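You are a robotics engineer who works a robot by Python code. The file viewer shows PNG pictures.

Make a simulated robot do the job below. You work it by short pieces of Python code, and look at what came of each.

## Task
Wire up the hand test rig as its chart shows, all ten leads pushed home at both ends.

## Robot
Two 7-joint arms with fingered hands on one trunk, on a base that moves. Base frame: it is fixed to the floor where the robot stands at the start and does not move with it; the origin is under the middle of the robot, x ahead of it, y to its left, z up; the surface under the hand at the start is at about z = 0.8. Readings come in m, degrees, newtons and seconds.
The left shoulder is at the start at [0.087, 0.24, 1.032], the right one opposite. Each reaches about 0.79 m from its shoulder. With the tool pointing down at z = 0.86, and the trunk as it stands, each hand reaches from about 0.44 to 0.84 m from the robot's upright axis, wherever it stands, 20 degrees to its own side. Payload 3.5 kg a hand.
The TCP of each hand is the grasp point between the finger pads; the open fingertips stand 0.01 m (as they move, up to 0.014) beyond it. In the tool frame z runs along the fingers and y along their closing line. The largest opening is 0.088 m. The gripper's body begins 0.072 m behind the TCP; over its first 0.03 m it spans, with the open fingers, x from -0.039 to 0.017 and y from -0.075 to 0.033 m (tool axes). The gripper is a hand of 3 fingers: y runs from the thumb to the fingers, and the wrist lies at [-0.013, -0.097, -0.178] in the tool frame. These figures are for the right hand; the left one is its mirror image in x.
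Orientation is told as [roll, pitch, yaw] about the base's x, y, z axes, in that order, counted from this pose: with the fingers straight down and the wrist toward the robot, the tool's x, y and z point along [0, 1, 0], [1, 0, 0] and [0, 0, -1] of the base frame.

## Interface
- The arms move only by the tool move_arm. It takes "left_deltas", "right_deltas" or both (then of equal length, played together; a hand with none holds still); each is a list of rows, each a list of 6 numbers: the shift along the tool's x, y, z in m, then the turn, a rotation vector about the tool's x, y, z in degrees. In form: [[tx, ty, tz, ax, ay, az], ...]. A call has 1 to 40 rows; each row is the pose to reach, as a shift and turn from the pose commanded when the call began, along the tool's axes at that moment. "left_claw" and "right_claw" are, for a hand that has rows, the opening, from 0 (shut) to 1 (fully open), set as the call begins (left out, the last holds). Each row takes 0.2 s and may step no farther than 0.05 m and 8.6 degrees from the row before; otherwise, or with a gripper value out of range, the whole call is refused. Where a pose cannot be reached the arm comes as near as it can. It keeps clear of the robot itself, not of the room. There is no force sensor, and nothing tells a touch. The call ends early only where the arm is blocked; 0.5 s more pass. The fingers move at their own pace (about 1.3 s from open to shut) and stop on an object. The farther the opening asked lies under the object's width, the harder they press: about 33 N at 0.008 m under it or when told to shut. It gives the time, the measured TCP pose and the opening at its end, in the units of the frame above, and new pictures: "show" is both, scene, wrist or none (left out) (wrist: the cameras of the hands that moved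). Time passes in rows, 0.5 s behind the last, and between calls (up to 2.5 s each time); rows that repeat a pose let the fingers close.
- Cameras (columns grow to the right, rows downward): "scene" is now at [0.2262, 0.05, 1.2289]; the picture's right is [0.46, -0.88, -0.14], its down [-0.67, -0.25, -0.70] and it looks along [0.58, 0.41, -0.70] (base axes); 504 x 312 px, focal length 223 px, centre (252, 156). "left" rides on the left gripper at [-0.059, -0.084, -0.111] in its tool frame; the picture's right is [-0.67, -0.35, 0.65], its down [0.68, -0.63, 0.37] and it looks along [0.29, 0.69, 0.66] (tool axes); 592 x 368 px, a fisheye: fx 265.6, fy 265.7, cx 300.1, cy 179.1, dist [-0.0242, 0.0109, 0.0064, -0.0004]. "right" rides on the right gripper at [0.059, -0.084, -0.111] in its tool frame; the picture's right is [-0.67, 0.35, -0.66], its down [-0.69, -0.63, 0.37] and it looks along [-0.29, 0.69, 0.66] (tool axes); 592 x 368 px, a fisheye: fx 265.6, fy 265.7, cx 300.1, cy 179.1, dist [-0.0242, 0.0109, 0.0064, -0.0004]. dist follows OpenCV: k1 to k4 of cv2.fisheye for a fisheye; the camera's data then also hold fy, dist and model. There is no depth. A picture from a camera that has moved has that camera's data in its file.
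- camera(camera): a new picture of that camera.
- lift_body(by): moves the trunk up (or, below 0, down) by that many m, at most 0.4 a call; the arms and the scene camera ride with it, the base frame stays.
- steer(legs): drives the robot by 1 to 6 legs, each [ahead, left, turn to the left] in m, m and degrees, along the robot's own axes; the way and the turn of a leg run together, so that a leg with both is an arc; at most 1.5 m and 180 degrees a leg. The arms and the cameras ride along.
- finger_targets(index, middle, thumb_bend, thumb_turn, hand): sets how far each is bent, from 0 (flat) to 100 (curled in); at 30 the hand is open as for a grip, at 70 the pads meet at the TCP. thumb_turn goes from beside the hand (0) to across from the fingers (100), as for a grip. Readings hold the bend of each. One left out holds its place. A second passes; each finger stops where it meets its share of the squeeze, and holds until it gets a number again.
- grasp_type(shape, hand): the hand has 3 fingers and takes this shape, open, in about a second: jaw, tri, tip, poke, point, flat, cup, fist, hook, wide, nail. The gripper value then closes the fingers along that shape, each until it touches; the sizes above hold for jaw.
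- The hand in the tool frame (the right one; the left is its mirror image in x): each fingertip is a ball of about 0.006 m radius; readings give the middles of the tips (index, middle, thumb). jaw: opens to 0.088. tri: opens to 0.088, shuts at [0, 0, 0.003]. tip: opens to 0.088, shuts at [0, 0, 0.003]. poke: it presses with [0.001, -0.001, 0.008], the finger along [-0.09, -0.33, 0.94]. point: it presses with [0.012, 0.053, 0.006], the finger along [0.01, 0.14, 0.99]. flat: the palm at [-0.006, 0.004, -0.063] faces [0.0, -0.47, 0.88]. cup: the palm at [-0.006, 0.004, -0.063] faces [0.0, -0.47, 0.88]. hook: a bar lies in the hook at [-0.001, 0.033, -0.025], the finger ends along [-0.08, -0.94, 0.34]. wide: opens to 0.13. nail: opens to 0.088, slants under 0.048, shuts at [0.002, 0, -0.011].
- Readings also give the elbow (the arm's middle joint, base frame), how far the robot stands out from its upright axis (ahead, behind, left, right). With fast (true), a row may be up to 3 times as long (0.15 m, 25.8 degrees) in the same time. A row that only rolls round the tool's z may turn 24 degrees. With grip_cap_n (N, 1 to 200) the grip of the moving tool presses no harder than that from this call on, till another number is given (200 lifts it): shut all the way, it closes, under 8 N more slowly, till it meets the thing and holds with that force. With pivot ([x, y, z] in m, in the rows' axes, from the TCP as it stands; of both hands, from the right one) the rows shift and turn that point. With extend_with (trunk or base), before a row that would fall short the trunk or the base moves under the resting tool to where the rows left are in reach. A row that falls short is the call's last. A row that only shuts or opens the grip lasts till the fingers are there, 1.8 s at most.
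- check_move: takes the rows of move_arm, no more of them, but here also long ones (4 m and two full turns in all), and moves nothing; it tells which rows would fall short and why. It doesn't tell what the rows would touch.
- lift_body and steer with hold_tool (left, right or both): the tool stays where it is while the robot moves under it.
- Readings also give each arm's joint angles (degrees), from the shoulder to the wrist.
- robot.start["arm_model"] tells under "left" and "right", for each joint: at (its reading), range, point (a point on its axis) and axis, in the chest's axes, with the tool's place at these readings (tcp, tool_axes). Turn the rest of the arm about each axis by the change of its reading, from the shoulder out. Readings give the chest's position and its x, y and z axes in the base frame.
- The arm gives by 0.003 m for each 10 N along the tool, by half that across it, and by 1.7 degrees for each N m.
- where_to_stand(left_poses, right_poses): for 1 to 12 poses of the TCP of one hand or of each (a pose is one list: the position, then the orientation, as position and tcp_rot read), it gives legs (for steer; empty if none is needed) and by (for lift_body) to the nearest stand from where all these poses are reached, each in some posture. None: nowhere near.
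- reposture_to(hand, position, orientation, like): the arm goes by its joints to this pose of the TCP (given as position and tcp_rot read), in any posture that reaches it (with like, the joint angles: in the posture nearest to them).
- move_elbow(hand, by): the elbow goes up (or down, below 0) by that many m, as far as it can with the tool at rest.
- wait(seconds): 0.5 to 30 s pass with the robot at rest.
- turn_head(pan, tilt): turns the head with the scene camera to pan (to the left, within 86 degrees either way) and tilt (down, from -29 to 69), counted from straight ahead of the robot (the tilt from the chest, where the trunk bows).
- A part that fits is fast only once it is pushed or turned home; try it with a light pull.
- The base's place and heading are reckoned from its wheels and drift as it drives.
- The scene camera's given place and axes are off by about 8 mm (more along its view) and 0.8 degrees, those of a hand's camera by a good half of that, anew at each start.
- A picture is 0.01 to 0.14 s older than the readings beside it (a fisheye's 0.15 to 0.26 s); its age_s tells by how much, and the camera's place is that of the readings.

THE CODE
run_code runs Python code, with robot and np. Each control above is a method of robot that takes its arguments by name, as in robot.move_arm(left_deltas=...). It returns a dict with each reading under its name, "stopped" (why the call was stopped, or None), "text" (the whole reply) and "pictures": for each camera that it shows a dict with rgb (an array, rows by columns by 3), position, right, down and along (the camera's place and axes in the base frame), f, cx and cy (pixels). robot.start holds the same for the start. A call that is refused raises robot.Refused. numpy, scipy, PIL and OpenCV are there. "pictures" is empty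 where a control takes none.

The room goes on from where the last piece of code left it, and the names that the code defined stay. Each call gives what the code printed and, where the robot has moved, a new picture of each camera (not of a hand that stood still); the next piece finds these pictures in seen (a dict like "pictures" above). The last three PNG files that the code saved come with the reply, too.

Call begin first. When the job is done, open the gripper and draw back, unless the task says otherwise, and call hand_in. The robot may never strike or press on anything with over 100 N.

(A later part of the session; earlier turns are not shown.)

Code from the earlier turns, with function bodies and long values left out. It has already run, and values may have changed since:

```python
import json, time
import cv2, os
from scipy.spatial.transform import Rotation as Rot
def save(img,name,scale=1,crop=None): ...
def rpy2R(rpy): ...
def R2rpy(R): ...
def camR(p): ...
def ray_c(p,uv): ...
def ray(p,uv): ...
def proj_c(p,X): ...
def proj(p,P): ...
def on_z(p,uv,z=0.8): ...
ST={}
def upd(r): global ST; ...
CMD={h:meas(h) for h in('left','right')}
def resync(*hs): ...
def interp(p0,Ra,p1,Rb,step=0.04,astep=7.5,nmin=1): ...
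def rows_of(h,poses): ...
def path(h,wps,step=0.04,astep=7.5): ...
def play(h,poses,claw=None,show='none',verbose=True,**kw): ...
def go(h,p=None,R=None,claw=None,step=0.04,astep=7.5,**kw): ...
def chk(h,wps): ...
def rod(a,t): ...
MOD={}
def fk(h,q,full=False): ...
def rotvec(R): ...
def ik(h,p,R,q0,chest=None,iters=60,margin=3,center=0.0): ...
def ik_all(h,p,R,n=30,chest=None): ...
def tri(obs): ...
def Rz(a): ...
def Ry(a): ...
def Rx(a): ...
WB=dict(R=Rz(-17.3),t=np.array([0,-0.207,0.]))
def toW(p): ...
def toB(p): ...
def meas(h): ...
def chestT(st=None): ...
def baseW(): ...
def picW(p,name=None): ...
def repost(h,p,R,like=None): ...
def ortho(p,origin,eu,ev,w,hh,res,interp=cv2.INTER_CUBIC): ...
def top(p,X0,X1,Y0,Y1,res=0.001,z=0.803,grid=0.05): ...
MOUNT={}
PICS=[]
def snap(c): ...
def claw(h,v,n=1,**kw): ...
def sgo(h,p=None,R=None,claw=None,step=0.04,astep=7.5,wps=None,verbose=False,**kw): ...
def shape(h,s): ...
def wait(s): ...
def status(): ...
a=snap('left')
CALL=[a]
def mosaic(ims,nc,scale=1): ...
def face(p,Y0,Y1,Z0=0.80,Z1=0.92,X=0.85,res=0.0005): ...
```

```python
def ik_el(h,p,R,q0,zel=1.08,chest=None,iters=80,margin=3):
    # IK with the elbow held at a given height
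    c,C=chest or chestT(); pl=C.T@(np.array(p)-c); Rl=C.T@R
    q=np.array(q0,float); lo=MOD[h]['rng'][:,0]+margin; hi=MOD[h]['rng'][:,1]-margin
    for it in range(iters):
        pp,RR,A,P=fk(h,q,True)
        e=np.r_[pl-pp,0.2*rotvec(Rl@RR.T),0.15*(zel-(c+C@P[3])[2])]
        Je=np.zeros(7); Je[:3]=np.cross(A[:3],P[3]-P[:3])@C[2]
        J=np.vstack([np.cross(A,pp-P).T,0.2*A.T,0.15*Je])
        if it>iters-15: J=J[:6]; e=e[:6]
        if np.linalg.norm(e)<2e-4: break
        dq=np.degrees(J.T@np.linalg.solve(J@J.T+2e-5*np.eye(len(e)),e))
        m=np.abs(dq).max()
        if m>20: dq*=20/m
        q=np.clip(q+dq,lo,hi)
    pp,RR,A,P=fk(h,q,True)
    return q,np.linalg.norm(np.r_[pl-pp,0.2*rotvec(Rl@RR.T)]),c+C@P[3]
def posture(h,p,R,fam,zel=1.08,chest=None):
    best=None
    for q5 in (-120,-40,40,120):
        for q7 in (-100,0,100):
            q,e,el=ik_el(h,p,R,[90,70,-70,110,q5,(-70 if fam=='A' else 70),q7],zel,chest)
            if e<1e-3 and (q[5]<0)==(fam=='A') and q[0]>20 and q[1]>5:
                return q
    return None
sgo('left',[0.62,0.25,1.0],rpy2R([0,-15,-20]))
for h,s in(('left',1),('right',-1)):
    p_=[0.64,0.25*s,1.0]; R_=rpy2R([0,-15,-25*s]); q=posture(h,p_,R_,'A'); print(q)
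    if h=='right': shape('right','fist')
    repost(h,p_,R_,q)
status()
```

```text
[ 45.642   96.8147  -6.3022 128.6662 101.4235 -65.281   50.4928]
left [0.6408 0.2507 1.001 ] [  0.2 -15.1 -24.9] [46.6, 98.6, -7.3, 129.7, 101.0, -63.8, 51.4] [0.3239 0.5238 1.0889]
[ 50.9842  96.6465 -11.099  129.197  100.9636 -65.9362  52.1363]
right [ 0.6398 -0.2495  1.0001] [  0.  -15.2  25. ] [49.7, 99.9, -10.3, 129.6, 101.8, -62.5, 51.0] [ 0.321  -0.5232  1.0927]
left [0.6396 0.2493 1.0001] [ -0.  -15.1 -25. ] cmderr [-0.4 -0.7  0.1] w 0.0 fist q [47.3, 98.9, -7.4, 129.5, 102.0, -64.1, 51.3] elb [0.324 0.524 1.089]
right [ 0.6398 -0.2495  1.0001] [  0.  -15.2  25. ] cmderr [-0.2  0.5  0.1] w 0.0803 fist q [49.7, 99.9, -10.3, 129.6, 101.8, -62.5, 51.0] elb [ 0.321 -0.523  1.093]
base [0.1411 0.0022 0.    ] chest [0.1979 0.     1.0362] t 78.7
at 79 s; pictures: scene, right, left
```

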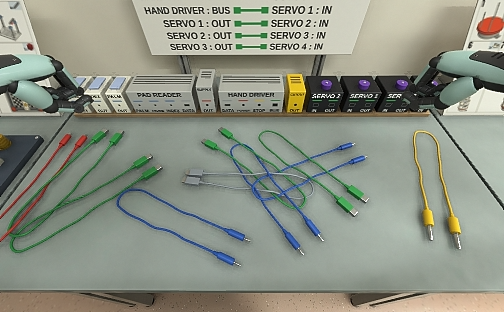

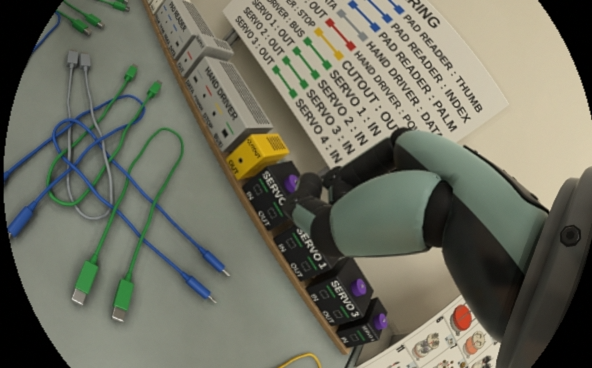

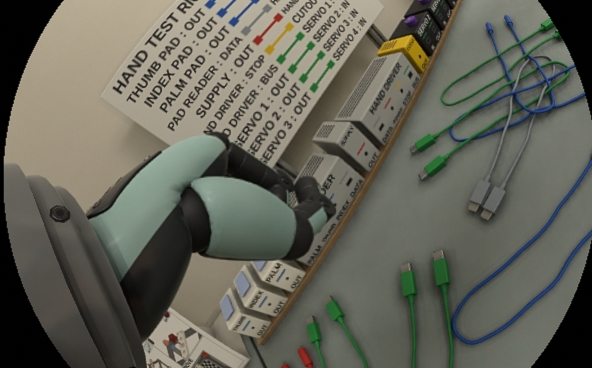

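```python
CALL.append(snap('left')); CALR=[snap('right')]
def keep_elbow(h,zmin=1.02,zt=1.08):
    z=toW(ST[h+'_elbow'])[2]
    if z<zmin:
        upd(robot.move_elbow(hand=h,by=float(zt-z))); 
sgo('left',[0.60,0.36,1.0],rpy2R([0,-15,-25]))
for p_,rpy in [([0.72,-0.30,0.93],[0,-20,15]),([0.77,-0.30,0.88],[0,-25,0]),([0.76,-0.40,0.885],[0,-30,-15]),([0.76,-0.48,0.89],[0,-30,-5]),([0.76,-0.36,0.885],[0,-25,25]),([0.76,-0.26,0.88],[0,-20,45]),
               ([0.77,-0.20,0.88],[0,-30,5]),([0.77,-0.12,0.88],[0,-30,10]),([0.77,-0.04,0.88],[0,-25,15]),([0.76,0.04,0.88],[0,-20,30]),([0.75,-0.10,0.90],[0,-10,55]),([0.74,-0.15,0.93],[-20,-20,20]),([0.74,-0.18,0.92],[20,-25,-10])]:
    try:
        sgo('right',p_,rpy2R(rpy)); e=toW(ST['right_elbow']); keep_elbow('right'); wait(0.6); CALR.append(snap('right')); print(CALR[-1]['id'],e,ST['right_joint angles'])
    except RuntimeError as e: print(e)
save(mosaic([face(q,-0.5,0.2,0.805,0.885) for q in CALR[2:]],1),'a.png')
```

```text
14 [ 0.3468 -0.5217  1.024 ] [43.9, 86.3, -17.7, 119.2, 75.6, -57.2, 53.4]
low elbow right [ 0.3864 -0.4943  0.9525]
15 [ 0.3864 -0.4943  0.9525] [80.3, 86.9, -71.9, 116.1, 40.6, -54.8, 97.8]
16 [ 0.3549 -0.5188  1.0778] [72.1, 95.0, -68.8, 115.5, 32.7, -59.0, 111.0]
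17 [ 0.3167 -0.521   1.1047] [67.1, 103.3, -69.5, 102.7, 22.0, -22.5, 97.6]
18 [ 0.3722 -0.4931  1.1524] [128.1, 93.1, -137.1, 100.9, 52.4, 7.7, 48.7]
19 [ 0.4275 -0.4509  1.172 ] [131.6, 79.2, -140.3, 97.6, 24.4, 20.7, 69.4]
20 [ 0.4509 -0.4657  1.0818] [93.9, 75.9, -86.3, 119.9, 32.6, -65.4, 114.1]
21 [ 0.4973 -0.417   1.0619] [97.0, 64.7, -85.5, 117.9, 36.1, -71.8, 115.0]
22 [ 0.5318 -0.3602  1.0705] [102.7, 52.4, -86.6, 110.1, 45.5, -71.6, 111.0]
23 [ 0.5486 -0.3117  1.0808] [107.2, 44.1, -87.8, 101.5, 52.0, -56.6, 94.0]
24 [ 0.4894 -0.4167  1.123 ] [111.2, 67.2, -94.4, 98.4, 117.2, -34.0, 2.1]
25 [ 0.4753 -0.406   1.1639] [124.1, 68.3, -104.9, 123.2, 58.2, -75.1, 101.3]
26 [ 0.439  -0.467   1.1213] [107.3, 80.1, -95.9, 126.8, 40.0, -64.7, 134.1]
at 106 s; pictures: scene, right, left, a.png
```

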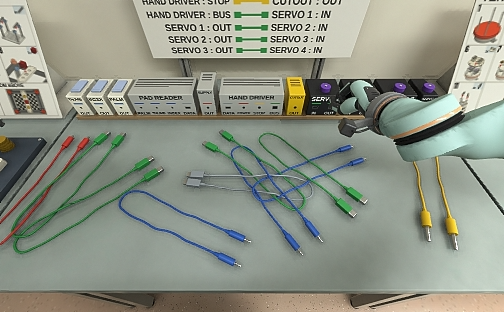

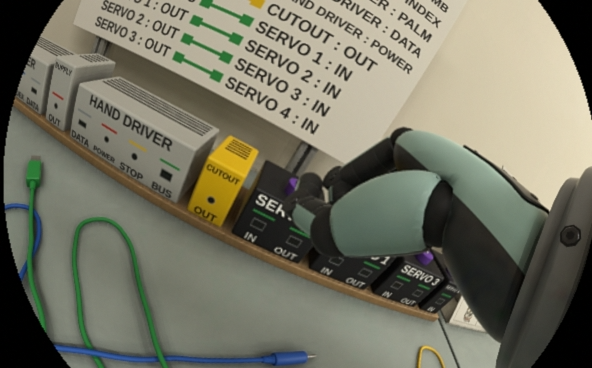

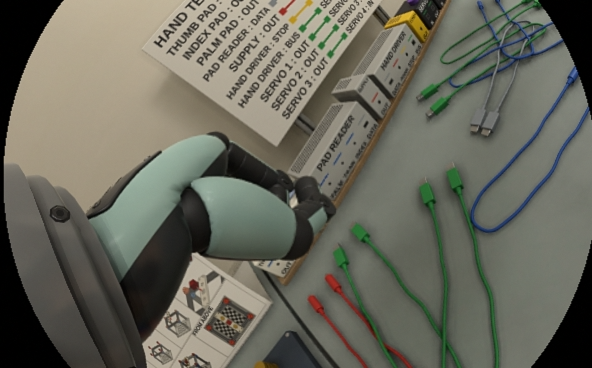

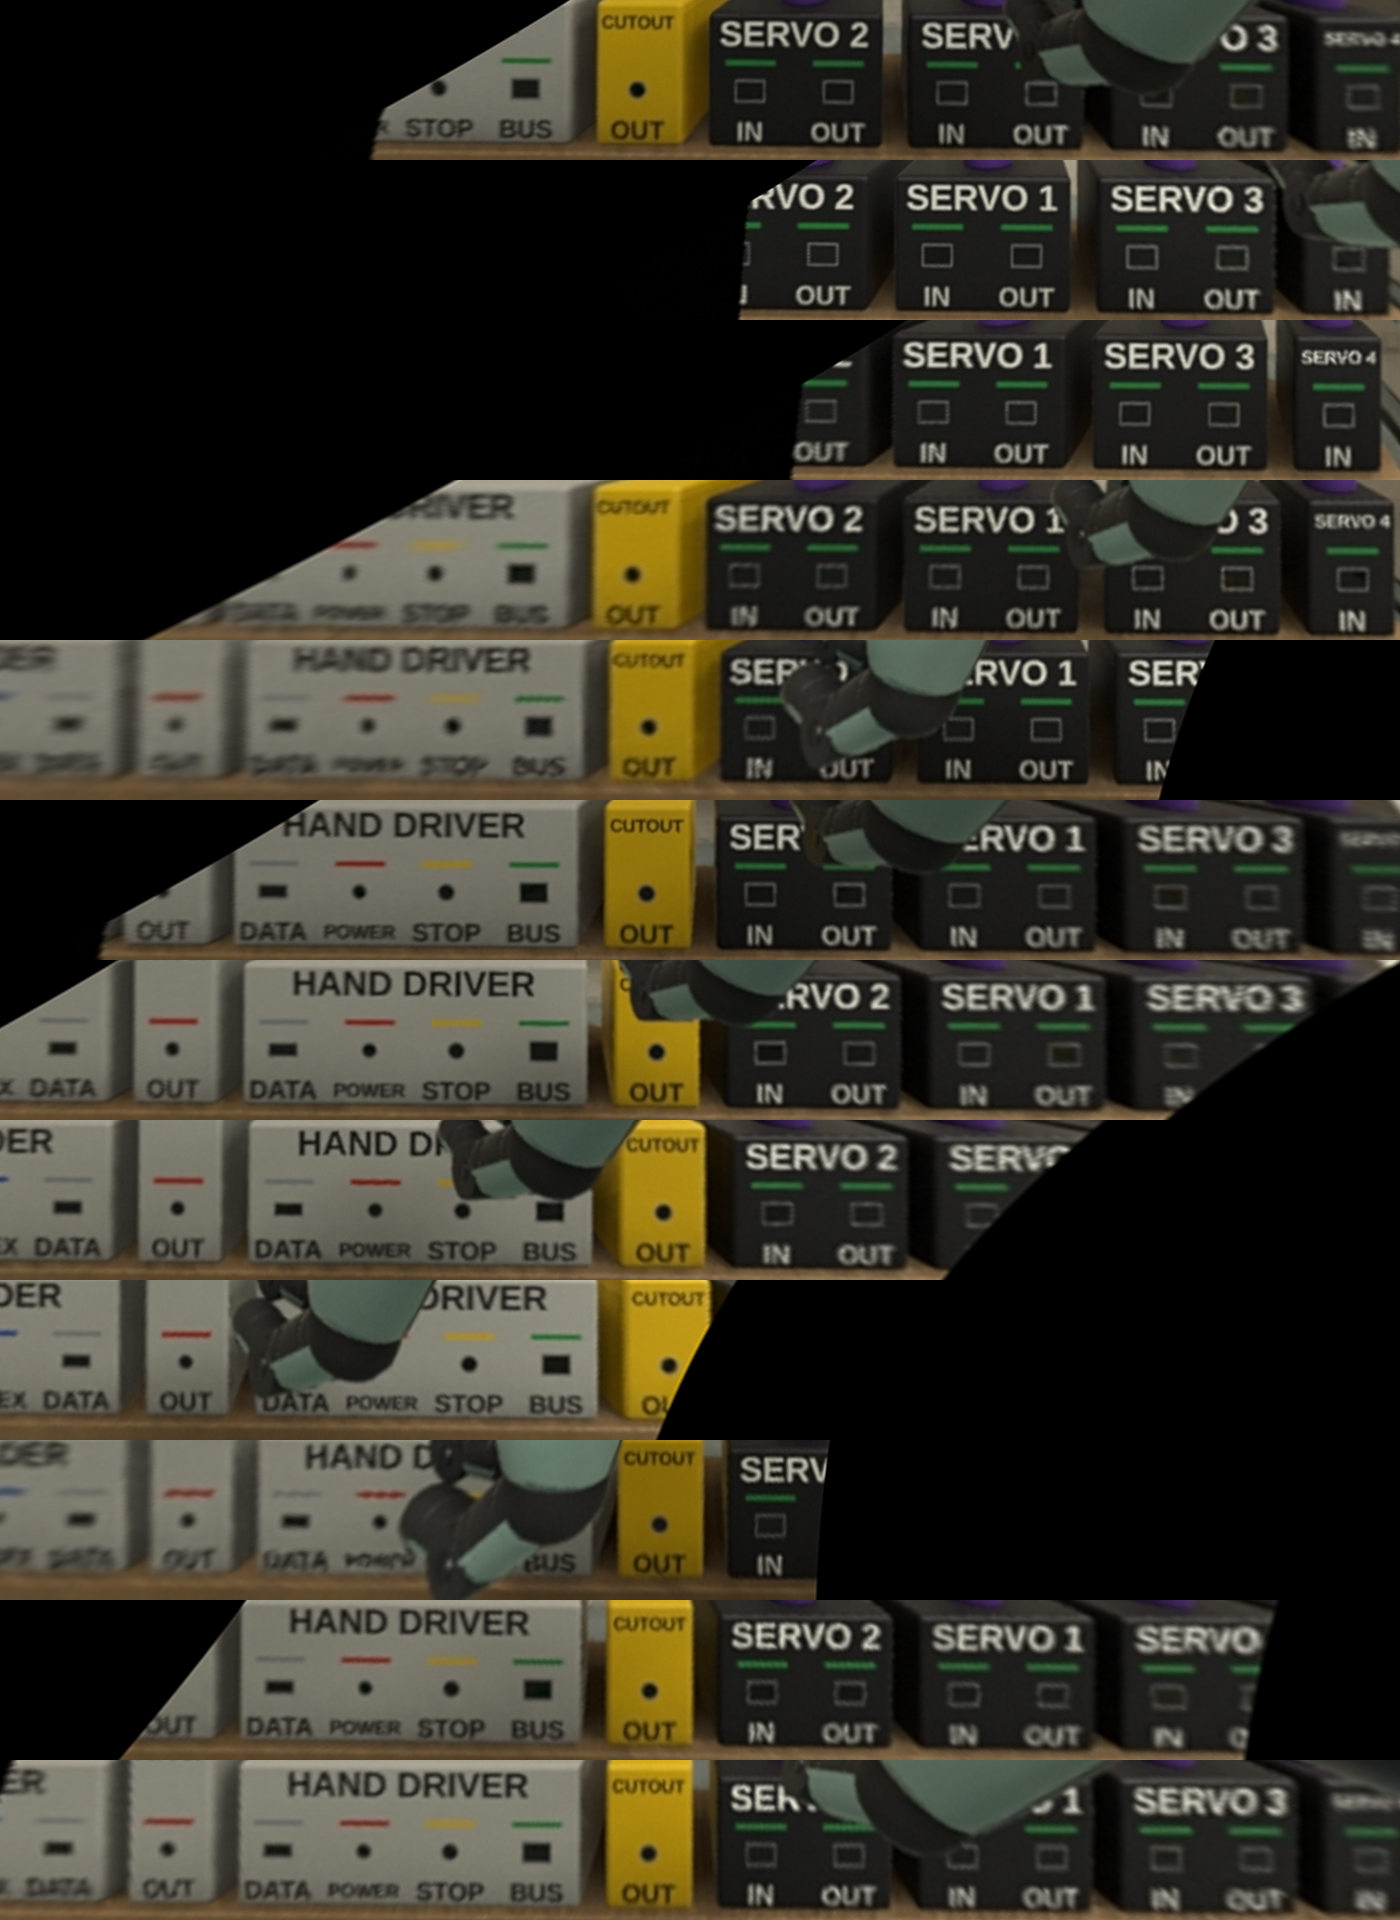

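```python
print(tri([(CALL[0],(298,103)),(CALL[3],(277,497-368)),(CALL[5],(1469-1184,540-368)),(CALL[7],(869-592,889-736)),(CALL[8],(0,0))][:4]))
print(tri([(CALL[4],(617-592,446-368)),(CALL[6],(81,872-736)),(CALL[8],(100,97))]))
print(tri([(CALL[8],(410,12)),(CALR[0],(330,170))]))
save(mosaic([face(q,-0.3,0.3,0.92,1.25,X=0.97,res=0.0012) for q in CALL[3:]+CALR[:2]+CALR[-4:]],3),'a.png')
```

```text
(array([1.0138, 0.2677, 0.897 ]), [array([ 3.9, -0.6]), array([1.1, 2.7]), array([-9.4,  1.6]), array([ 5.3, -2.2])])
(array([1.002 , 0.2744, 1.2496]), [array([-3.2, -0.9]), array([ 1.9, -0.4]), array([ 1. , -0.3])])
(array([ 0.8713, -0.214 ,  0.9234]), [array([-9.6, -8.2]), array([-15.9,   8.1])])
at 106 s; pictures: a.png
```

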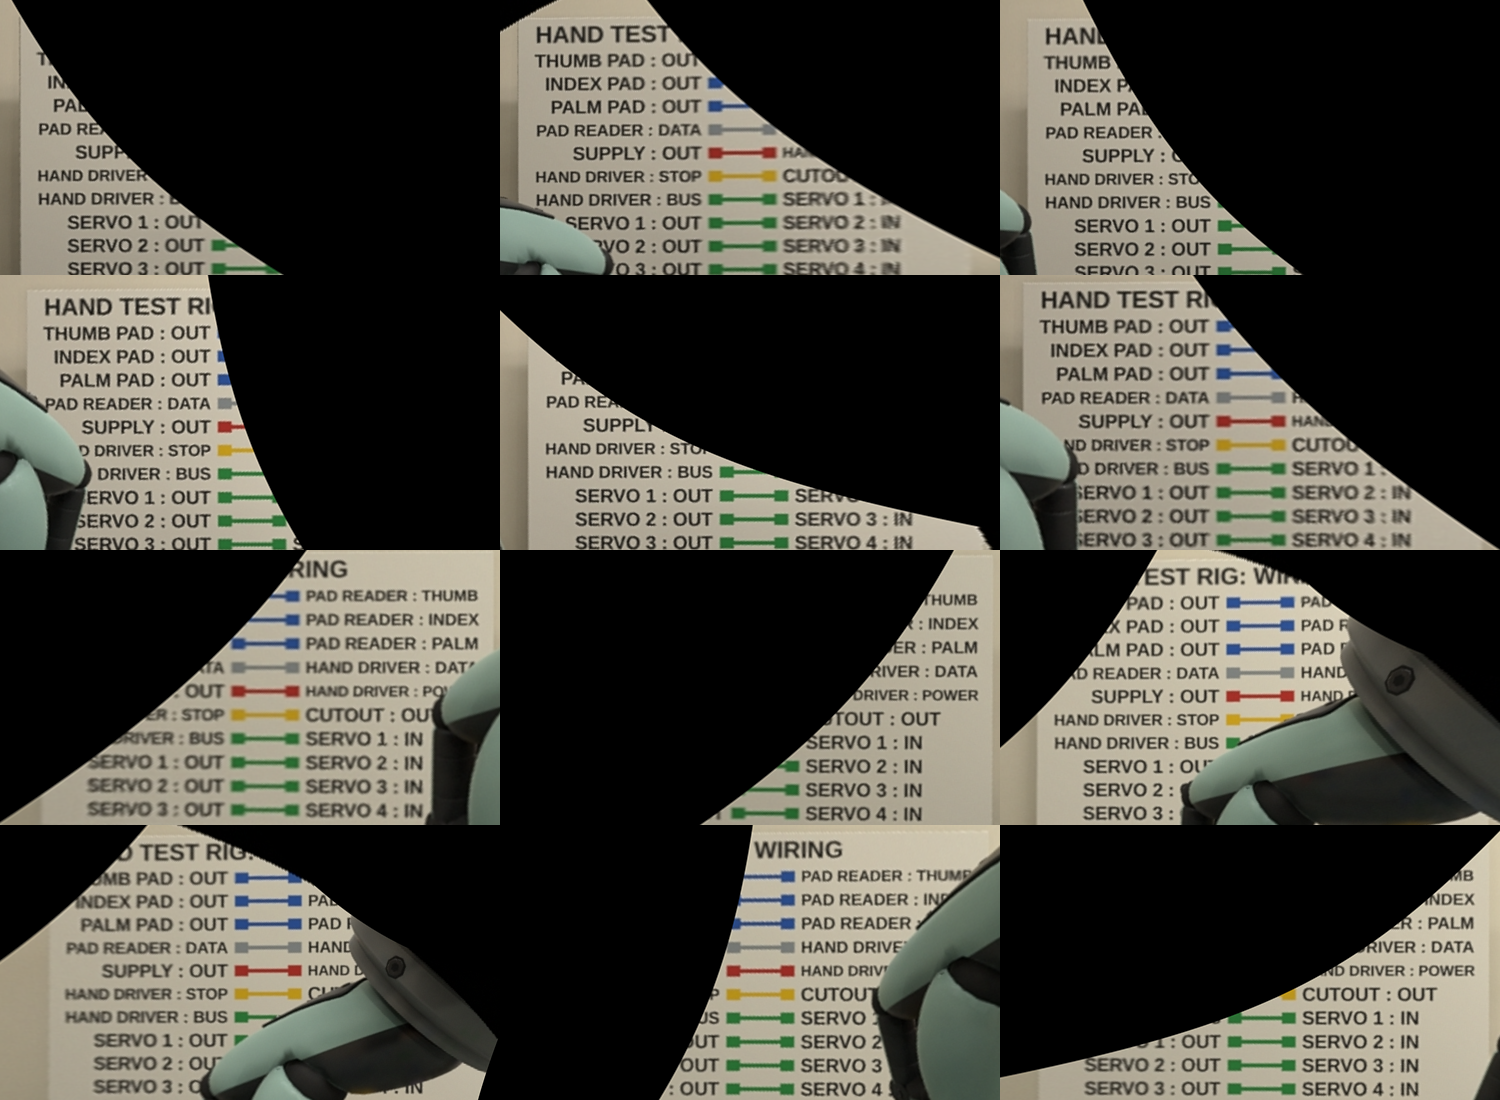

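```python
from scipy.optimize import least_squares
from scipy.sparse import lil_matrix
def mkmask(poly,circ=True):
    m=np.full((368,592),255,np.uint8)
    yy,xx=np.mgrid[:368,:592]
    m[np.hypot(xx-300,yy-179)>288]=0
    m[:2]=0;m[-2:]=0;m[:,:2]=0;m[:,-2:]=0
    if poly is not None: cv2.fillPoly(m,[np.array(poly,np.int32)],0)
    return cv2.erode(m,np.ones((5,5),np.uint8))
FIST={'left':mkmask([(0,155),(60,160),(90,195),(150,155),(215,126),(237,133),(300,170),(324,178),(340,212),(312,264),(200,262),(155,330),(150,368),(0,368)]),
      'right':mkmask([(592,158),(545,190),(450,145),(402,123),(383,133),(325,168),(296,170),(285,205),(328,262),(440,258),(495,340),(497,368),(592,368)])}
NOH=mkmask(None)
def gray(p): 
    if 'g' not in p: p['g']=p['rgb'].astype(np.float32)@np.array([0.35,0.45,0.2],np.float32)
    return p['g']
def patch(p,C,hw,hh,res,mask=None):
    # patch on an X=const plane centred at C
    nu=int(round(hw/res)); nv=int(round(hh/res))
    U,V=np.meshgrid(np.arange(-nu,nu+1)*res,np.arange(-nv,nv+1)*res)
    P=np.stack([np.full(U.size,C[0]),C[1]-U.ravel(),C[2]-V.ravel()],1)
    uv=proj(p,P).reshape(U.shape+(2,)).astype(np.float32)
    g=cv2.remap(gray(p),uv[...,0],uv[...,1],cv2.INTER_CUBIC)
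    if mask is None: mask=p.get('mask',NOH)
    m=cv2.remap(mask,uv[...,0],uv[...,1],cv2.INTER_NEAREST)>0
    return g,m
def pixsize(p,C):
    d=1e-3; u=proj(p,[C,C+np.array([0,d,0]),C+np.array([0,0,d])]); J=np.stack([u[1]-u[0],u[2]-u[0]],1)/d
    return 1/np.linalg.svd(J)[1][-1]
def subpix(r):
    v,u=np.unravel_index(np.argmax(r),r.shape)
    if u in(0,r.shape[1]-1) or v in(0,r.shape[0]-1): return None
    a=r[v-1:v+2,u-1:u+2].astype(float)
    g=np.array([a[1,2]-a[1,0],a[2,1]-a[0,1]])/2
    H=np.array([[a[1,2]-2*a[1,1]+a[1,0],(a[2,2]-a[2,0]-a[0,2]+a[0,0])/4],[0,a[2,1]-2*a[1,1]+a[0,1]]]); H[1,0]=H[0,1]
    if np.linalg.det(H)<=1e-12: return None
    d=-np.linalg.solve(H,g)
    if np.abs(d).max()>1.5: return None
    return u+d[0],v+d[1],r[v,u]
def match(p,T,C,hw,hh,res,srch,thr=0.8):
    g0,m0=patch(p,C,hw,hh,res)
    if m0.mean()<0.6: return None
    k=int(round(srch/res)); nu=T.shape[1]//2; nv=T.shape[0]//2
    g,m=patch(p,C,(nu+k)*res,(nv+k)*res,res)
    r=cv2.matchTemplate(g,T,cv2.TM_CCOEFF_NORMED); s=subpix(r)
    if s is None or s[2]<thr: return None
    u,v=int(round(s[0])),int(round(s[1]))
    if m[v:v+T.shape[0],u:u+T.shape[1]].mean()<0.99: return None
    C2=np.array([C[0],C[1]-(s[0]-k)*res,C[2]-(s[1]-k)*res])
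    return proj(p,C2)[0],s[2],C2
for q in CALL: q['mask']=FIST['left']
for q in CALR: q['mask']=FIST['right']
VIEWS=CALL+CALR
for q in VIEWS: q['pos0']=q['position'].copy(); q['R0']=camR(q)
SY0=[0.452,0.397,0.343,0.289,0.246,0.203,0.161,0.105,0.055,0.012,-0.031,-0.074,-0.126,-0.182,-0.226,-0.282,-0.326,-0.382,-0.426,-0.48]
def feats(Xf,Xc,SY,zs):
    F=[]
    for y in SY:
        F.append((np.array([Xf,y,zs+0.006]),0.016,0.013,0.0004))
        F.append((np.array([Xf,y,zs-0.018]),0.016,0.007,0.0004))
    for y in [0.452,0.397,0.343,0.265,0.235,0.205,0.18,0.035,0.005,-0.025,-0.05,-0.188,-0.218,-0.288,-0.318,-0.388,-0.418]:
        F.append((np.array([Xf,y,zs+0.030]),0.015,0.009,0.0004))
    for z in np.arange(0.925,1.22,0.029):
        for y in np.arange(-0.22,0.23,0.055): F.append((np.array([Xc,y,z]),0.028,0.014,0.0008))
    return F
def track(F,views,srch,maxps=(0.0022,0.004),thr=0.8):
    tr=[]
    for C,hw,hh,res in F:
        cand=[]
        for i,q in enumerate(views):
            if (C-q['position'])@q['along']<0.02: continue
            ps=pixsize(q,C)
            if ps>maxps[int(C[0]>0.9)]: continue
            g,m=patch(q,C,hw,hh,res)
            if m.mean()>0.7: cand.append((ps+(0 if m.all() else 1),i,g))
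        if len(cand)<2: continue
        cand.sort(key=lambda c:c[0])
        if cand[0][0]>1: continue
        T=cand[0][2]
        if T.std()<8: continue
        ob=[(cand[0][1],proj(views[cand[0][1]],C)[0])]
        for ps,i,g in cand[1:]:
            s=match(views[i],T,C,hw,hh,res,srch*(1 if C[0]<0.9 else 1.1),thr)
            if s: ob.append((i,s[0]))
        if len(ob)>=3: tr.append((C,ob))
    return tr
t=time.time(); TR=track(feats(0.845,1.0,SY0,0.836),VIEWS,0.012); print(len(TR),sum(len(o) for c,o in TR),time.time()-t)
print(np.bincount([i for c,o in TR for i,_ in o]))
```

```text
150 958 5.916405916213989
[22 14 14 31 58 50 57 43 57 67 41 20 14 12 26 56 47 58 60 54 49 58 50]
at 106 s; pictures: none, as the robot has not moved
```

```python
def setpose(q,pos,R):
    q['position']=np.array(pos); q['right'],q['down'],q['along']=R[:,0].copy(),R[:,1].copy(),R[:,2].copy()
def gn(fun,x0,groups,iters=12,verbose=False):
    # Gauss-Newton with dense numeric jacobian
    x=x0.copy(); lam=1e-6
    for it in range(iters):
        r=fun(x); J=np.zeros((len(r),len(x)))
        for j in range(len(x)):
            xx=x.copy(); xx[j]+=1e-6; J[:,j]=(fun(xx)-r)/1e-6
        H=J.T@J; 
        for _ in range(8):
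            dx=-np.linalg.solve(H+lam*np.diag(np.diag(H))+1e-9*np.eye(len(x)),J.T@r)
            r2=fun(x+dx)
            if r2@r2<=r@r: lam=max(lam/10,1e-9); break
            lam*=30
        x=x+dx
        if verbose: print(it,r2@r2)
        if r@r-r2@r2<1e-4*(r@r)+1e-6: break
    return x,H
def ba(TR,views,sp=0.002,sr=np.radians(0.2),intr=False,x0=None,spx=0.25):
    nv=len(views); nt=len(TR)
    vi=np.array([i for c,o in TR for i,_ in o]); ti=np.array([k for k,(c,o) in enumerate(TR) for _ in o]); uv=np.array([u for c,o in TR for _,u in o])
    C0=np.array([c for c,o in TR]); isch=(C0[:,0]>0.9)
    cam=np.array([0 if q['name']=='left' else 1 for q in views])
    P0=np.array([q['pos0'] for q in views]); R0s=np.array([q['R0'] for q in views])
    def unpack(x):
        m=x[:12].reshape(2,6); pl=x[12:18].reshape(2,3); it=x[18:24].reshape(2,3); d=x[24:24+6*nv].reshape(nv,6); yz=x[24+6*nv:].reshape(nt,2)
        Rm=Rot.from_rotvec(m[:,3:]).as_matrix()
        pos=P0+np.einsum('nij,nj->ni',R0s,m[cam,:3])+d[:,:3]
        R=Rot.from_rotvec(d[:,3:]).as_matrix()@R0s@Rm[cam]
        Y=C0[:,1]+yz[:,0]; Z=C0[:,2]+yz[:,1]; k=isch.astype(int)
        X=C0[:,0]+pl[k,0]+pl[k,1]*Y+pl[k,2]*(Z-np.where(isch,1.0,0.836))
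        return m,pl,it,d,pos,R,np.stack([X,Y,Z],1)
    def rep(x):
        m,pl,it,d,pos,R,PT=unpack(x)
        Xc=np.einsum('nji,nj->ni',R[vi],PT[ti]-pos[vi]); u=proj_c(views[0],Xc)
        c=np.array([views[0]['cx'],views[0]['cy']]); I=it[cam[vi]]
        u=c+(u-c)*(1+I[:,:1])+I[:,1:]
        return u-uv,m,pl,it,d
    def fun(x):
        e,m,pl,it,d=rep(x); e=e/spx; n=np.linalg.norm(e,axis=1,keepdims=True)
        e=e*np.sqrt(np.log1p((n/2)**2)*4+1e-12)/(n+1e-6)
        return np.r_[e.ravel(),(m[:,:3]/0.006).ravel(),(m[:,3:]/0.012).ravel(),(d[:,:3]/sp).ravel(),(d[:,3:]/sr).ravel(),(it/np.array([0.01,2,2])*(1 if intr else 1e3)).ravel(),(pl/0.05).ravel()]
    if x0 is None:
        x=np.zeros(24+6*nv+2*nt); s=spx; spx=3; x,H=gn(fun,x,None,4); spx=s
    else: x=x0
    x,H=gn(fun,x,None,10)
    e=rep(x)[0]; n=np.linalg.norm(e,axis=1)
    print('median px',np.median(n),'p90',np.percentile(n,90),'n>1',(n>1).sum())
    return x,unpack(x),H,(vi,ti,e)
t=time.time(); x,(m,pl,it,d,pos,R,PT),H,E=ba(TR,VIEWS,sp=0.003,sr=np.radians(0.3)); print(time.time()-t)
print('mount mm',m[:,:3]*1e3,'deg',np.degrees(m[:,3:])); print(pl)
for q,dd in zip(VIEWS,d): print(q['id'],q['name'],q['pos0'].round(3),(dd[:3]*1e3).round(1),np.degrees(dd[3:]).round(2))
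```

```text
median px 0.05005619105079974 p90 0.11818490970051557 n>1 0
1.7991273403167725
mount mm [[-4.8215 -3.8198  4.4113]
 [-2.4932 -0.6343  7.4622]] deg [[-0.0509  0.2224  0.1909]
 [ 0.1142  0.1329 -0.0895]]
[[ 0.0047  0.0113  0.0007]
 [-0.0119  0.0104  0.001 ]]
4 left [0.646 0.241 0.945] [ 0.5 -0.   0.1] [0.04 0.05 0.03]
5 left [0.653 0.309 0.936] [-0.5 -0.6  0.5] [-0.04  0.01  0.03]
6 left [0.628 0.4   0.944] [-0.3 -0.1 -0.5] [ 0.01  0.01 -0.05]
7 left [0.622 0.355 0.95 ] [ 0.   1.9 -0.1] [ 0.03  0.07 -0.1 ]
8 left [0.637 0.32  0.957] [-1.1 -0.6  0.4] [-0.04 -0.08  0.02]
9 left [0.634 0.171 0.922] [ 0.2 -0.2  1.5] [-0.02 -0.01 -0.03]
10 left [0.606 0.149 0.98 ] [-0.4  0.5  0.9] [ 0.03 -0.03 -0.02]
11 left [0.614 0.179 0.999] [ 1.9 -0.1 -0.5] [ 0.01 -0.02  0.01]
12 left [0.516 0.243 1.085] [ 1.2 -0.3 -0.5] [-0.01  0.06  0.08]
13 right [ 0.516 -0.243  1.085] [ 0.4 -0.5 -1. ] [-0.02  0.13  0.07]
14 right [ 0.591 -0.272  1.004] [ 0.2 -0.7  0.4] [-0.09  0.    0.05]
15 right [ 0.647 -0.241  0.945] [-0.2  0.2  0.1] [-0.06  0.04 -0.05]
16 right [ 0.651 -0.312  0.937] [ 0.8 -0.8  0.4] [-0.02 -0.06 -0.14]
17 right [ 0.637 -0.412  0.944] [-0.5 -0.2 -0.4] [0.1  0.01 0.03]
18 right [ 0.621 -0.358  0.948] [ 1.2 -0.5  1.1] [ 0.05 -0.14 -0.03]
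19 right [ 0.634 -0.304  0.955] [-0.2  1.2 -0.6] [ 0.03 -0.04 -0.06]
20 right [ 0.638 -0.152  0.934] [ 0.8 -0.3  0.9] [0.09 0.03 0.02]
21 right [ 0.635 -0.083  0.935] [-0.1  0.7  0.2] [ 0.06 -0.04  0.03]
22 right [ 0.636 -0.012  0.945] [-0.1  0.6  0.6] [-0.05 -0.01  0.04]
23 right [0.628 0.035 0.954] [-0.6  0.8 -1.6] [-0.04  0.01  0.07]
24 right [ 0.643 -0.151  0.995] [-1.1  1.4 -0.1] [-0.07  0.02 -0.03]
25 right [ 0.608 -0.101  0.98 ] [-0.6 -0.7 -0.1] [-0.05  0.01  0.05]
26 right [ 0.618 -0.141  0.998] [-0.7  0.1 -0.4] [ 0.05 -0.02 -0.01]
at 106 s; pictures: none, as the robot has not moved
```

```python
def shiftW(Rw,tw,pics=()):
    # new = Rw old + tw
    WB['R']=Rw@WB['R']; WB['t']=Rw@WB['t']+tw
    for h in CMD: CMD[h]=(Rw@CMD[h][0]+tw,Rw@CMD[h][1])
    for q in pics:
        setpose(q,Rw@q['position']+tw,Rw@camR(q))
        if 'pos0' in q: q['pos0']=Rw@q['pos0']+tw; q['R0']=Rw@q['R0']
        q['tcp']={h:(Rw@a+tw,Rw@b) for h,(a,b) in q['tcp'].items()}
for q,a,b in zip(VIEWS,pos,R): setpose(q,a,b)
Rw=Rz(np.degrees(0.011)); c=np.array([0.8497,0,0]); tw=np.array([0.85,0,0])-Rw@c
shiftW(Rw,tw,VIEWS)
TR=track(feats(0.85,0.9884,SY0,0.836),VIEWS,0.003,thr=0.85); print(len(TR),sum(len(o) for c,o in TR))
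x,(m,pl,it,d,pos,R,PT),H,E=ba(TR,VIEWS,sp=0.0007,sr=np.radians(0.06),intr=True,spx=0.1)
sd=np.sqrt(np.diag(np.linalg.inv(H)))
print('mount mm',m[:,:3]*1e3,'deg',np.degrees(m[:,3:])); print('sd',sd[:12].reshape(2,6)[:,:3]*1e3); print(pl,sd[12:18]); print('intr',it,sd[18:24])
for q,a,b in zip(VIEWS,pos,R): setpose(q,a,b)
for h in('left','right'):
    A=np.array([q['tcp'][h][1].T@(q['position']-q['tcp'][h][0]) for q in VIEWS if q['name']==h])
    B=np.array([np.degrees(rotvec(MOUNT[h][1].T@q['tcp'][h][1].T@camR(q))) for q in VIEWS if q['name']==h])
    print(h,'mount via tcp',A.mean(0),A.std(0)*1e3,B.mean(0),B.std(0))
print((d[:,:3].std(0)*1e3),np.degrees(d[:,3:].std(0)))
```

```text
146 935
median px 0.034343771306753514 p90 0.09791744306083798 n>1 0
mount mm [[-5.1402 -3.9049  6.6286]
 [-2.569  -0.7898  8.3979]] deg [[-0.1292  0.2077  0.2122]
 [ 0.0841  0.2134 -0.0802]]
sd [[0.7836 0.7258 0.6848]
 [0.7004 0.7414 0.6529]]
[[0.0013 0.0012 0.0013]
 [0.0013 0.0006 0.0004]] [0.0006 0.0009 0.0011 0.0006 0.001  0.0008]
intr [[-0.002  -0.2051  0.4532]
 [ 0.0007  0.236   0.0664]] [0.0006 0.3341 0.2583 0.0004 0.2279 0.2076]
left mount via tcp [-0.0559 -0.0753 -0.1112] [0.6444 0.6241 0.8461] [-0.257   0.1206  0.1434] [0.0677 0.0477 0.0552]
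right mount via tcp [ 0.0588 -0.0786 -0.1037] [0.8095 0.5789 0.6992] [ 0.1724  0.066  -0.0644] [0.0761 0.0597 0.0651]
[0.709  0.7031 0.63  ] [0.0473 0.0478 0.0396]
at 106 s; pictures: none, as the robot has not moved
```

```python
x,(m,pl,it,d,pos,R,PT),H,E=ba(TR,VIEWS,sp=0.0007,sr=np.radians(0.06),intr=False,spx=0.1)
for q,a,b in zip(VIEWS,pos,R): setpose(q,a,b)
print('mount mm',m[:,:3]*1e3,'deg',np.degrees(m[:,3:]),pl)
Rw=Rz(np.degrees(pl[0,1])); c=np.array([0.85+pl[0,0],0,0]); shiftW(Rw,np.array([0.85,0,0])-Rw@c,VIEWS)
XC=0.9884+pl[1,0]-pl[0,0]; print('XC',XC)
CORR={h:(m[i,:3].copy(),Rot.from_rotvec(m[i,3:]).as_matrix()) for i,h in enumerate(('left','right'))}
MT={}
for h in('left','right'):
    V=[q for q in VIEWS if q['name']==h]
    MT[h]=(np.mean([q['tcp'][h][1].T@(q['position']-q['tcp'][h][0]) for q in V],0), Rot.from_matrix([q['tcp'][h][1].T@camR(q) for q in V]).mean().as_matrix())
print(MT)
def build(X,Y0,Y1,Z0,Z1,res,views,pw=6):
    w=int(round((Y1-Y0)/res))+1; hh=int(round((Z1-Z0)/res))+1
    U,V=np.meshgrid(np.arange(w)*res,np.arange(hh)*res)
    P=np.stack([np.full(U.size,X),Y1-U.ravel(),Z1-V.ravel()],1)
    acc=np.zeros((hh,w,3)); ws=np.zeros((hh,w))
    for q in views:
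        uv=proj(q,P).reshape(hh,w,2).astype(np.float32)
        im=cv2.remap(q['rgb'].astype(np.float32),uv[...,0],uv[...,1],cv2.INTER_LANCZOS4)
        dist=cv2.distanceTransform(q['mask'],cv2.DIST_L2,3); mk=cv2.remap(np.clip(dist/25,0,1),uv[...,0],uv[...,1],cv2.INTER_LINEAR)
        D=P-q['position']; r=np.linalg.norm(D,axis=1); ps=(r*r/np.abs(D[:,0])).reshape(hh,w)
        wt=mk**2*(0.2/ps)**pw
        acc+=im*wt[...,None]; ws+=wt
    return dict(img=(acc/np.maximum(ws,1e-12)[...,None]).astype(np.float32),X=X,Y1=Y1,Z1=Z1,res=res,w=ws)
MF=build(0.85,-0.52,0.50,0.805,0.905,0.0002,VIEWS)
MC=build(XC,-0.28,0.28,0.89,1.25,0.0008,VIEWS)
I=np.clip(MF['img']*1.3,0,255).astype(np.uint8)[100:]
save(mosaic([I[:,i*1700:(i+1)*1700] for i in range(3)],1),'a.png'); save(np.clip(MC['img'],0,255).astype(np.uint8),'b.png')
```

```text
median px 0.03984404569397413 p90 0.11391345048362152 n>1 0
mount mm [[-5.3806 -3.9601  5.6529]
 [-2.3904 -0.6095  8.4528]] deg [[-0.0221  0.2659  0.2357]
 [ 0.0964  0.1484 -0.0676]] [[0.0013 0.0011 0.0014]
 [0.0014 0.0005 0.0008]]
XC 0.9885193771841732
{'left': (array([-0.0561, -0.0758, -0.112 ]), array([[-0.6685,  0.6881,  0.2822],
       [-0.3549, -0.6286,  0.692 ],
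       [ 0.6536,  0.3625,  0.6644]])), 'right': (array([ 0.0585, -0.0786, -0.1037]), array([[-0.6687, -0.6867, -0.285 ],
       [ 0.3475, -0.6276,  0.6967],
       [-0.6573,  0.3669,  0.6583]]))}
at 106 s; pictures: a.png, b.png
```

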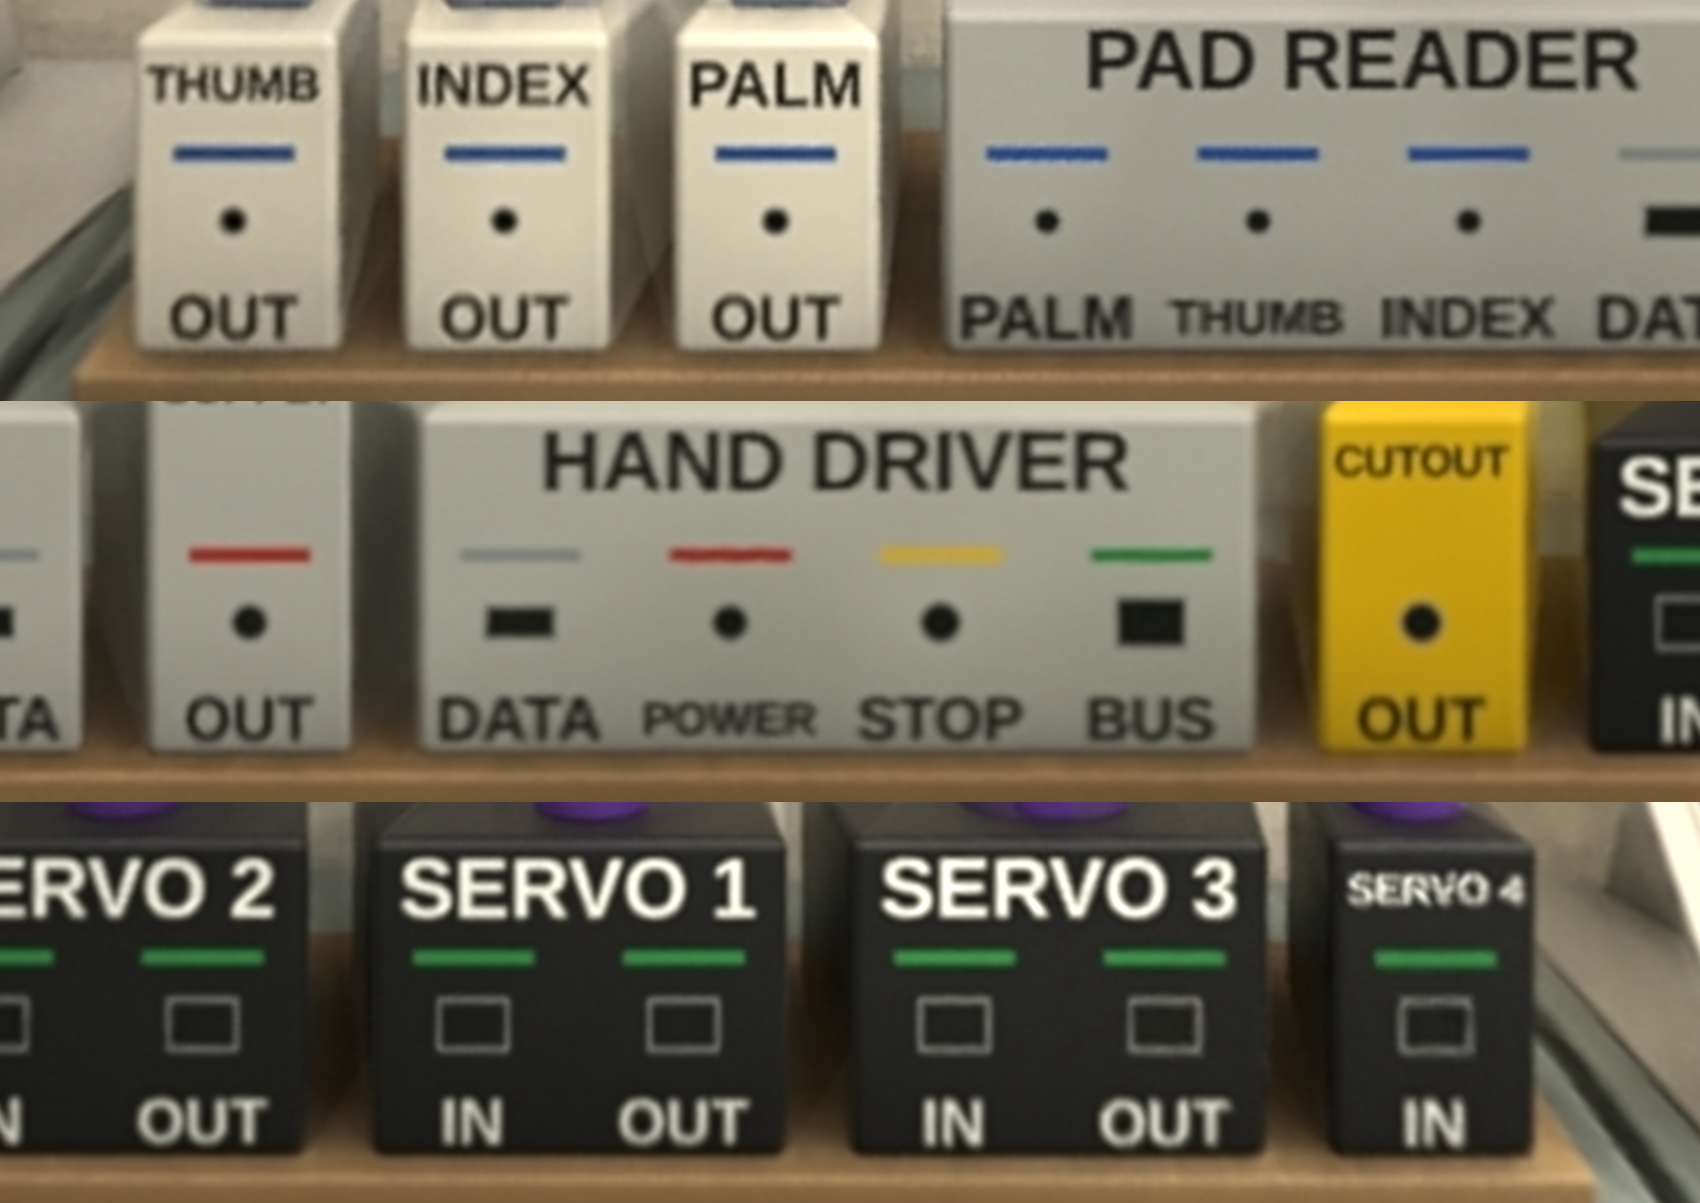

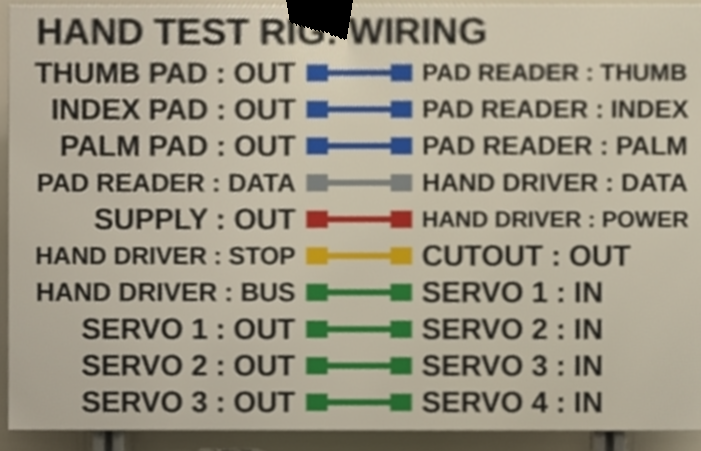

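```python
for M in(MF,MC): M['g']=(M['img']@np.array([0.35,0.45,0.2],np.float32)).astype(np.float32)
def mpatch(M,y,z,hw,hh,res,blur=0):
    nu=int(round(hw/res)); nv=int(round(hh/res))
    U,V=np.meshgrid(np.arange(-nu,nu+1)*res,np.arange(-nv,nv+1)*res)
    return cv2.remap(M['g'],((M['Y1']-y+U)/M['res']).astype(np.float32),((M['Z1']-z+V)/M['res']).astype(np.float32),cv2.INTER_LINEAR)
names=['thumb','index','palm','rPALM','rTHUMB','rINDEX','rDATA','supply','dDATA','dPOWER','dSTOP','dBUS','cutout','s2in','s2out','s1in','s1out','s3in','s3out','s4in']
px=[233,504,775,1047,1257,1468,1680,1700+249,1700+520,1700+730,1700+941,1700+1151,1700+1421,1700+1692,3400+202,3400+473,3400+683,3400+954,3400+1164,3400+1435]
SOCK={}
for n,u in zip(names,px):
    y=0.5-u*0.0002; z=0.8405
    for _ in range(3):
        T=mpatch(MF,y,z,0.0095,0.0075,0.0001)[::-1,::-1].copy(); G=mpatch(MF,y,z,0.0115,0.0095,0.0001)
        s=subpix(cv2.matchTemplate(G,T,cv2.TM_CCOEFF_NORMED)); y-=(s[0]-20)*0.0001/2; z-=(s[1]-20)*0.0001/2
    T=mpatch(MF,y,z,0.0095,0.0075,0.0001); lo=T[70:81,90:101].mean(); hi=np.median(T[0]); 
    SOCK[n]=np.array([0.85,y,z]); print(n,'%.5f %.5f'%(y,z),round(s[2],3),'size',(T[75]<(lo+hi)/2).sum()/10,(T[:,95]<(lo+hi)/2).sum()/10)
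LF=[]
for n,s in SOCK.items():
    LF.append((np.array([0.85,s[1],s[2]+0.0135]),0.0155,0.005,0.0004,MF))
    LF.append((np.array([0.85,s[1],s[2]]),0.011,0.008,0.0004,MF))
    LF.append((np.array([0.85,s[1],s[2]-0.0195]),0.0155,0.0058,0.0004,MF))
for y,z in [(0.4535,0.868),(0.399,0.868),(0.345,0.868),(0.27,0.873),(0.24,0.873),(0.21,0.873),(0.183,0.873),(0.04,0.873),(0.01,0.873),(-0.02,0.873),(-0.05,0.873),(-0.124,0.873),(0.110,0.8885),
            (-0.182,0.8675),(-0.218,0.8675),(-0.278,0.8675),(-0.314,0.8675),(-0.374,0.8675),(-0.41,0.8675),(-0.467,0.8675)]:
    LF.append((np.array([0.85,y,z]),0.017,0.0075,0.0004,MF))
for z in 0.928+0.0293*np.arange(10):
    for y in np.arange(-0.22,0.23,0.055): LF.append((np.array([XC,y,z]),0.028,0.0135,0.0008,MC))
LF=[(C,hw,hh,res,mpatch(M,C[1],C[2],hw,hh,res)) for C,hw,hh,res,M in LF]
LF=[f for f in LF if f[4].std()>6]; print(len(LF))
def snap(c,loc=False,**kw):
    r=robot.camera(camera=c); p=picW(r['pictures'][c],c)
    p['tcp']={h:meas(h) for h in('left','right')}; p['cmd']=dict(CMD); p['id']=len(PICS); p['w']={h:ST[h+'_gripper_width'] for h in('left','right')}
    p['pos0']=p['position'].copy(); p['R0']=camR(p)
    if c!='scene':
        a=p['pos0']+p['R0']@CORR[c][0]; Ra=p['R0']@CORR[c][1]
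        pt,Rt=p['tcp'][c]; b=pt+Rt@MT[c][0]; Rb=Rt@MT[c][1]
        if np.linalg.norm(a-b)<0.005: a=(a+b)/2; Ra=Rot.from_matrix([Ra,Rb]).mean().as_matrix()
        else: print('camera/tcp differ',a-b)
        setpose(p,a,Ra); p['prior']=(a.copy(),Ra.copy())
        p['mask']=FIST[c] if ST[c+'_shape']=='fist' else NOH
        if loc: localize(p,**kw)
    PICS.append(p); return p
def localize(p,srch=0.004,sp=0.0007,sr=0.06,verbose=True,thr=0.86):
    pp,Rp=p['prior']; info=None
    for rnd in range(2):
        obs=[]
        for C,hw,hh,res,T in LF:
            D=C-p['position']
            if D@p['along']<0.3*np.linalg.norm(D): continue
            u=proj(p,C)[0]
            if not(0<u[0]<591 and 0<u[1]<367) or p['mask'][int(u[1]),int(u[0])]==0: continue
            if pixsize(p,C)>(0.002 if C[0]<0.9 else 0.0035): continue
            s=match(p,T,C,hw,hh,res,(srch if rnd==0 else 0.0016)*(1 if C[0]<0.9 else 1.5),thr)
            if s: obs.append((C,s[0],s[1]))
        if len(obs)<3: 
            if verbose: print('loc',p['name'],'too few',len(obs))
            p['nloc']=0; return None
        Cs=np.array([o[0] for o in obs]); uv=np.array([o[1] for o in obs])
        def rep(x): return proj_c(p,(Cs-(pp+x[:3]))@(Rot.from_rotvec(x[3:]).as_matrix()@Rp))-uv
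        x=np.zeros(6)
        for spx in (2,0.4,0.1):
            def fun(x):
                e=rep(x)/spx; n=np.linalg.norm(e,axis=1,keepdims=True); e=e*np.sqrt(np.log1p((n/1.5)**2)*2.25+1e-12)/(n+1e-6)
                return np.r_[e.ravel(),x[:3]/sp,x[3:]/np.radians(sr)]
            x,H=gn(fun,x,None,8)
        setpose(p,pp+x[:3],Rot.from_rotvec(x[3:]).as_matrix()@Rp)
    n=np.linalg.norm(rep(x),axis=1); p['nloc']=int((n<0.4).sum()); p['dloc']=x; p['sdloc']=np.sqrt(np.diag(np.linalg.inv(H)))
    if verbose: print('loc',p['name'],p['id'],'n',p['nloc'],'/',len(n),'face',int(((Cs[:,0]<0.9)&(n<0.4)).sum()),'med %.2f'%np.median(n),'d mm',(x[:3]*1e3).round(1),'deg',np.degrees(x[3:]).round(2),'sd',(p['sdloc'][:3]*1e3).round(2))
    return x
t=time.time(); a=snap('left',True); b=snap('right',True); b=snap('right',True); print(time.time()-t)
```

```text
thumb 0.45347 0.84087 0.979 size 4.6 4.6
index 0.39922 0.84088 0.986 size 4.7 4.5
palm 0.34497 0.84081 0.984 size 4.8 4.6
rPALM 0.29065 0.84077 0.962 size 4.6 4.3
rTHUMB 0.24848 0.84081 0.983 size 4.5 4.3
rINDEX 0.20633 0.84080 0.977 size 4.5 4.3
rDATA 0.16429 0.84081 0.996 size 13.4 5.9
supply 0.11017 0.84077 0.989 size 6.6 6.5
dDATA 0.05606 0.84077 0.991 size 13.3 5.7
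dPOWER 0.01408 0.84074 0.982 size 6.5 6.5
dSTOP -0.02803 0.84075 0.988 size 7.5 7.3
dBUS -0.07012 0.84074 0.993 size 13.1 9.2
cutout -0.12423 0.84073 0.995 size 7.3 7.2
s2in -0.17834 0.84068 0.988 size 10.3 6.0
s2out -0.22039 0.84063 0.99 size 10.1 6.1
s1in -0.27454 0.84057 0.988 size 11.5 6.0
s1out -0.31662 0.84053 0.989 size 11.3 6.6
s3in -0.37077 0.84052 0.986 size 11.3 6.8
s3out -0.41289 0.84043 0.975 size 10.1 6.4
s4in -0.46710 0.84031 0.955 size 11.0 5.8
168
loc left 27 n 42 / 42 face 1 med 0.03 d mm [0.  0.3 0.9] deg [ 0.   -0.07  0.05] sd [0.23 0.27 0.38]
loc right 28 n 57 / 57 face 26 med 0.04 d mm [-0.1  0.1  0.5] deg [ 0.05  0.01 -0.05] sd [0.05 0.09 0.11]
loc right 29 n 57 / 57 face 26 med 0.04 d mm [-0.1  0.1  0.5] deg [ 0.05  0.01 -0.05] sd [0.05 0.09 0.11]
4.499521255493164
at 106 s; pictures: none, as the robot has not moved
```

```python
PL=[]
for p_,rpy in [([0.66,-0.30,0.90],[0,-5,20]),([0.60,-0.42,0.87],[0,0,10]),([0.60,-0.27,0.86],[0,0,10]),([0.62,-0.17,0.87],[0,0,40]),([0.76,-0.31,0.87],[0,-15,10])]:
    try:
        sgo('right',p_,rpy2R(rpy)); e=toW(ST['right_elbow']); keep_elbow('right'); wait(0.6); PL.append(snap('right',True)); print(e,ST['right_joint angles'])
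    except RuntimeError as e: print(e)
save(mosaic(PL,2,1.5),'a.png')
```

```text
loc right 30 n 29 / 29 face 17 med 0.06 d mm [-0.9 -0.2 -0. ] deg [ 0.02 -0.01  0.01] sd [0.09 0.22 0.19]
[ 0.3349 -0.5184  1.1395] [118.5, 103.1, -107.5, 125.8, 86.2, -43.5, 49.4]
loc right 31 n 17 / 17 face 17 med 0.03 d mm [-0.5 -0.  -0.5] deg [ 0.01  0.03 -0.01] sd [0.25 0.32 0.31]
[ 0.2379 -0.5328  1.1172] [115.0, 122.2, -109.3, 125.1, 97.1, -47.0, 32.8]
loc right 32 n 16 / 16 face 13 med 0.06 d mm [-0.7  0.2 -0.3] deg [0.01 0.06 0.04] sd [0.21 0.29 0.28]
[ 0.347  -0.5171  1.1396] [121.6, 101.1, -113.8, 140.6, 71.7, -58.2, 85.3]
loc right 33 n 58 / 58 face 19 med 0.09 d mm [ 0.2  0.8 -0.2] deg [-0.02 -0.03 -0.01] sd [0.08 0.2  0.17]
[ 0.4178 -0.4727  1.1548] [121.8, 85.4, -108.7, 132.4, 83.1, -43.2, 55.0]
loc right 34 n 24 / 24 face 20 med 0.05 d mm [-0.2 -0.2 -0.2] deg [0.04 0.02 0.04] sd [0.07 0.11 0.11]
[ 0.3991 -0.4976  1.1248] [109.2, 90.3, -105.2, 112.2, 55.3, -35.4, 78.0]
at 117 s; pictures: scene, right, a.png
```

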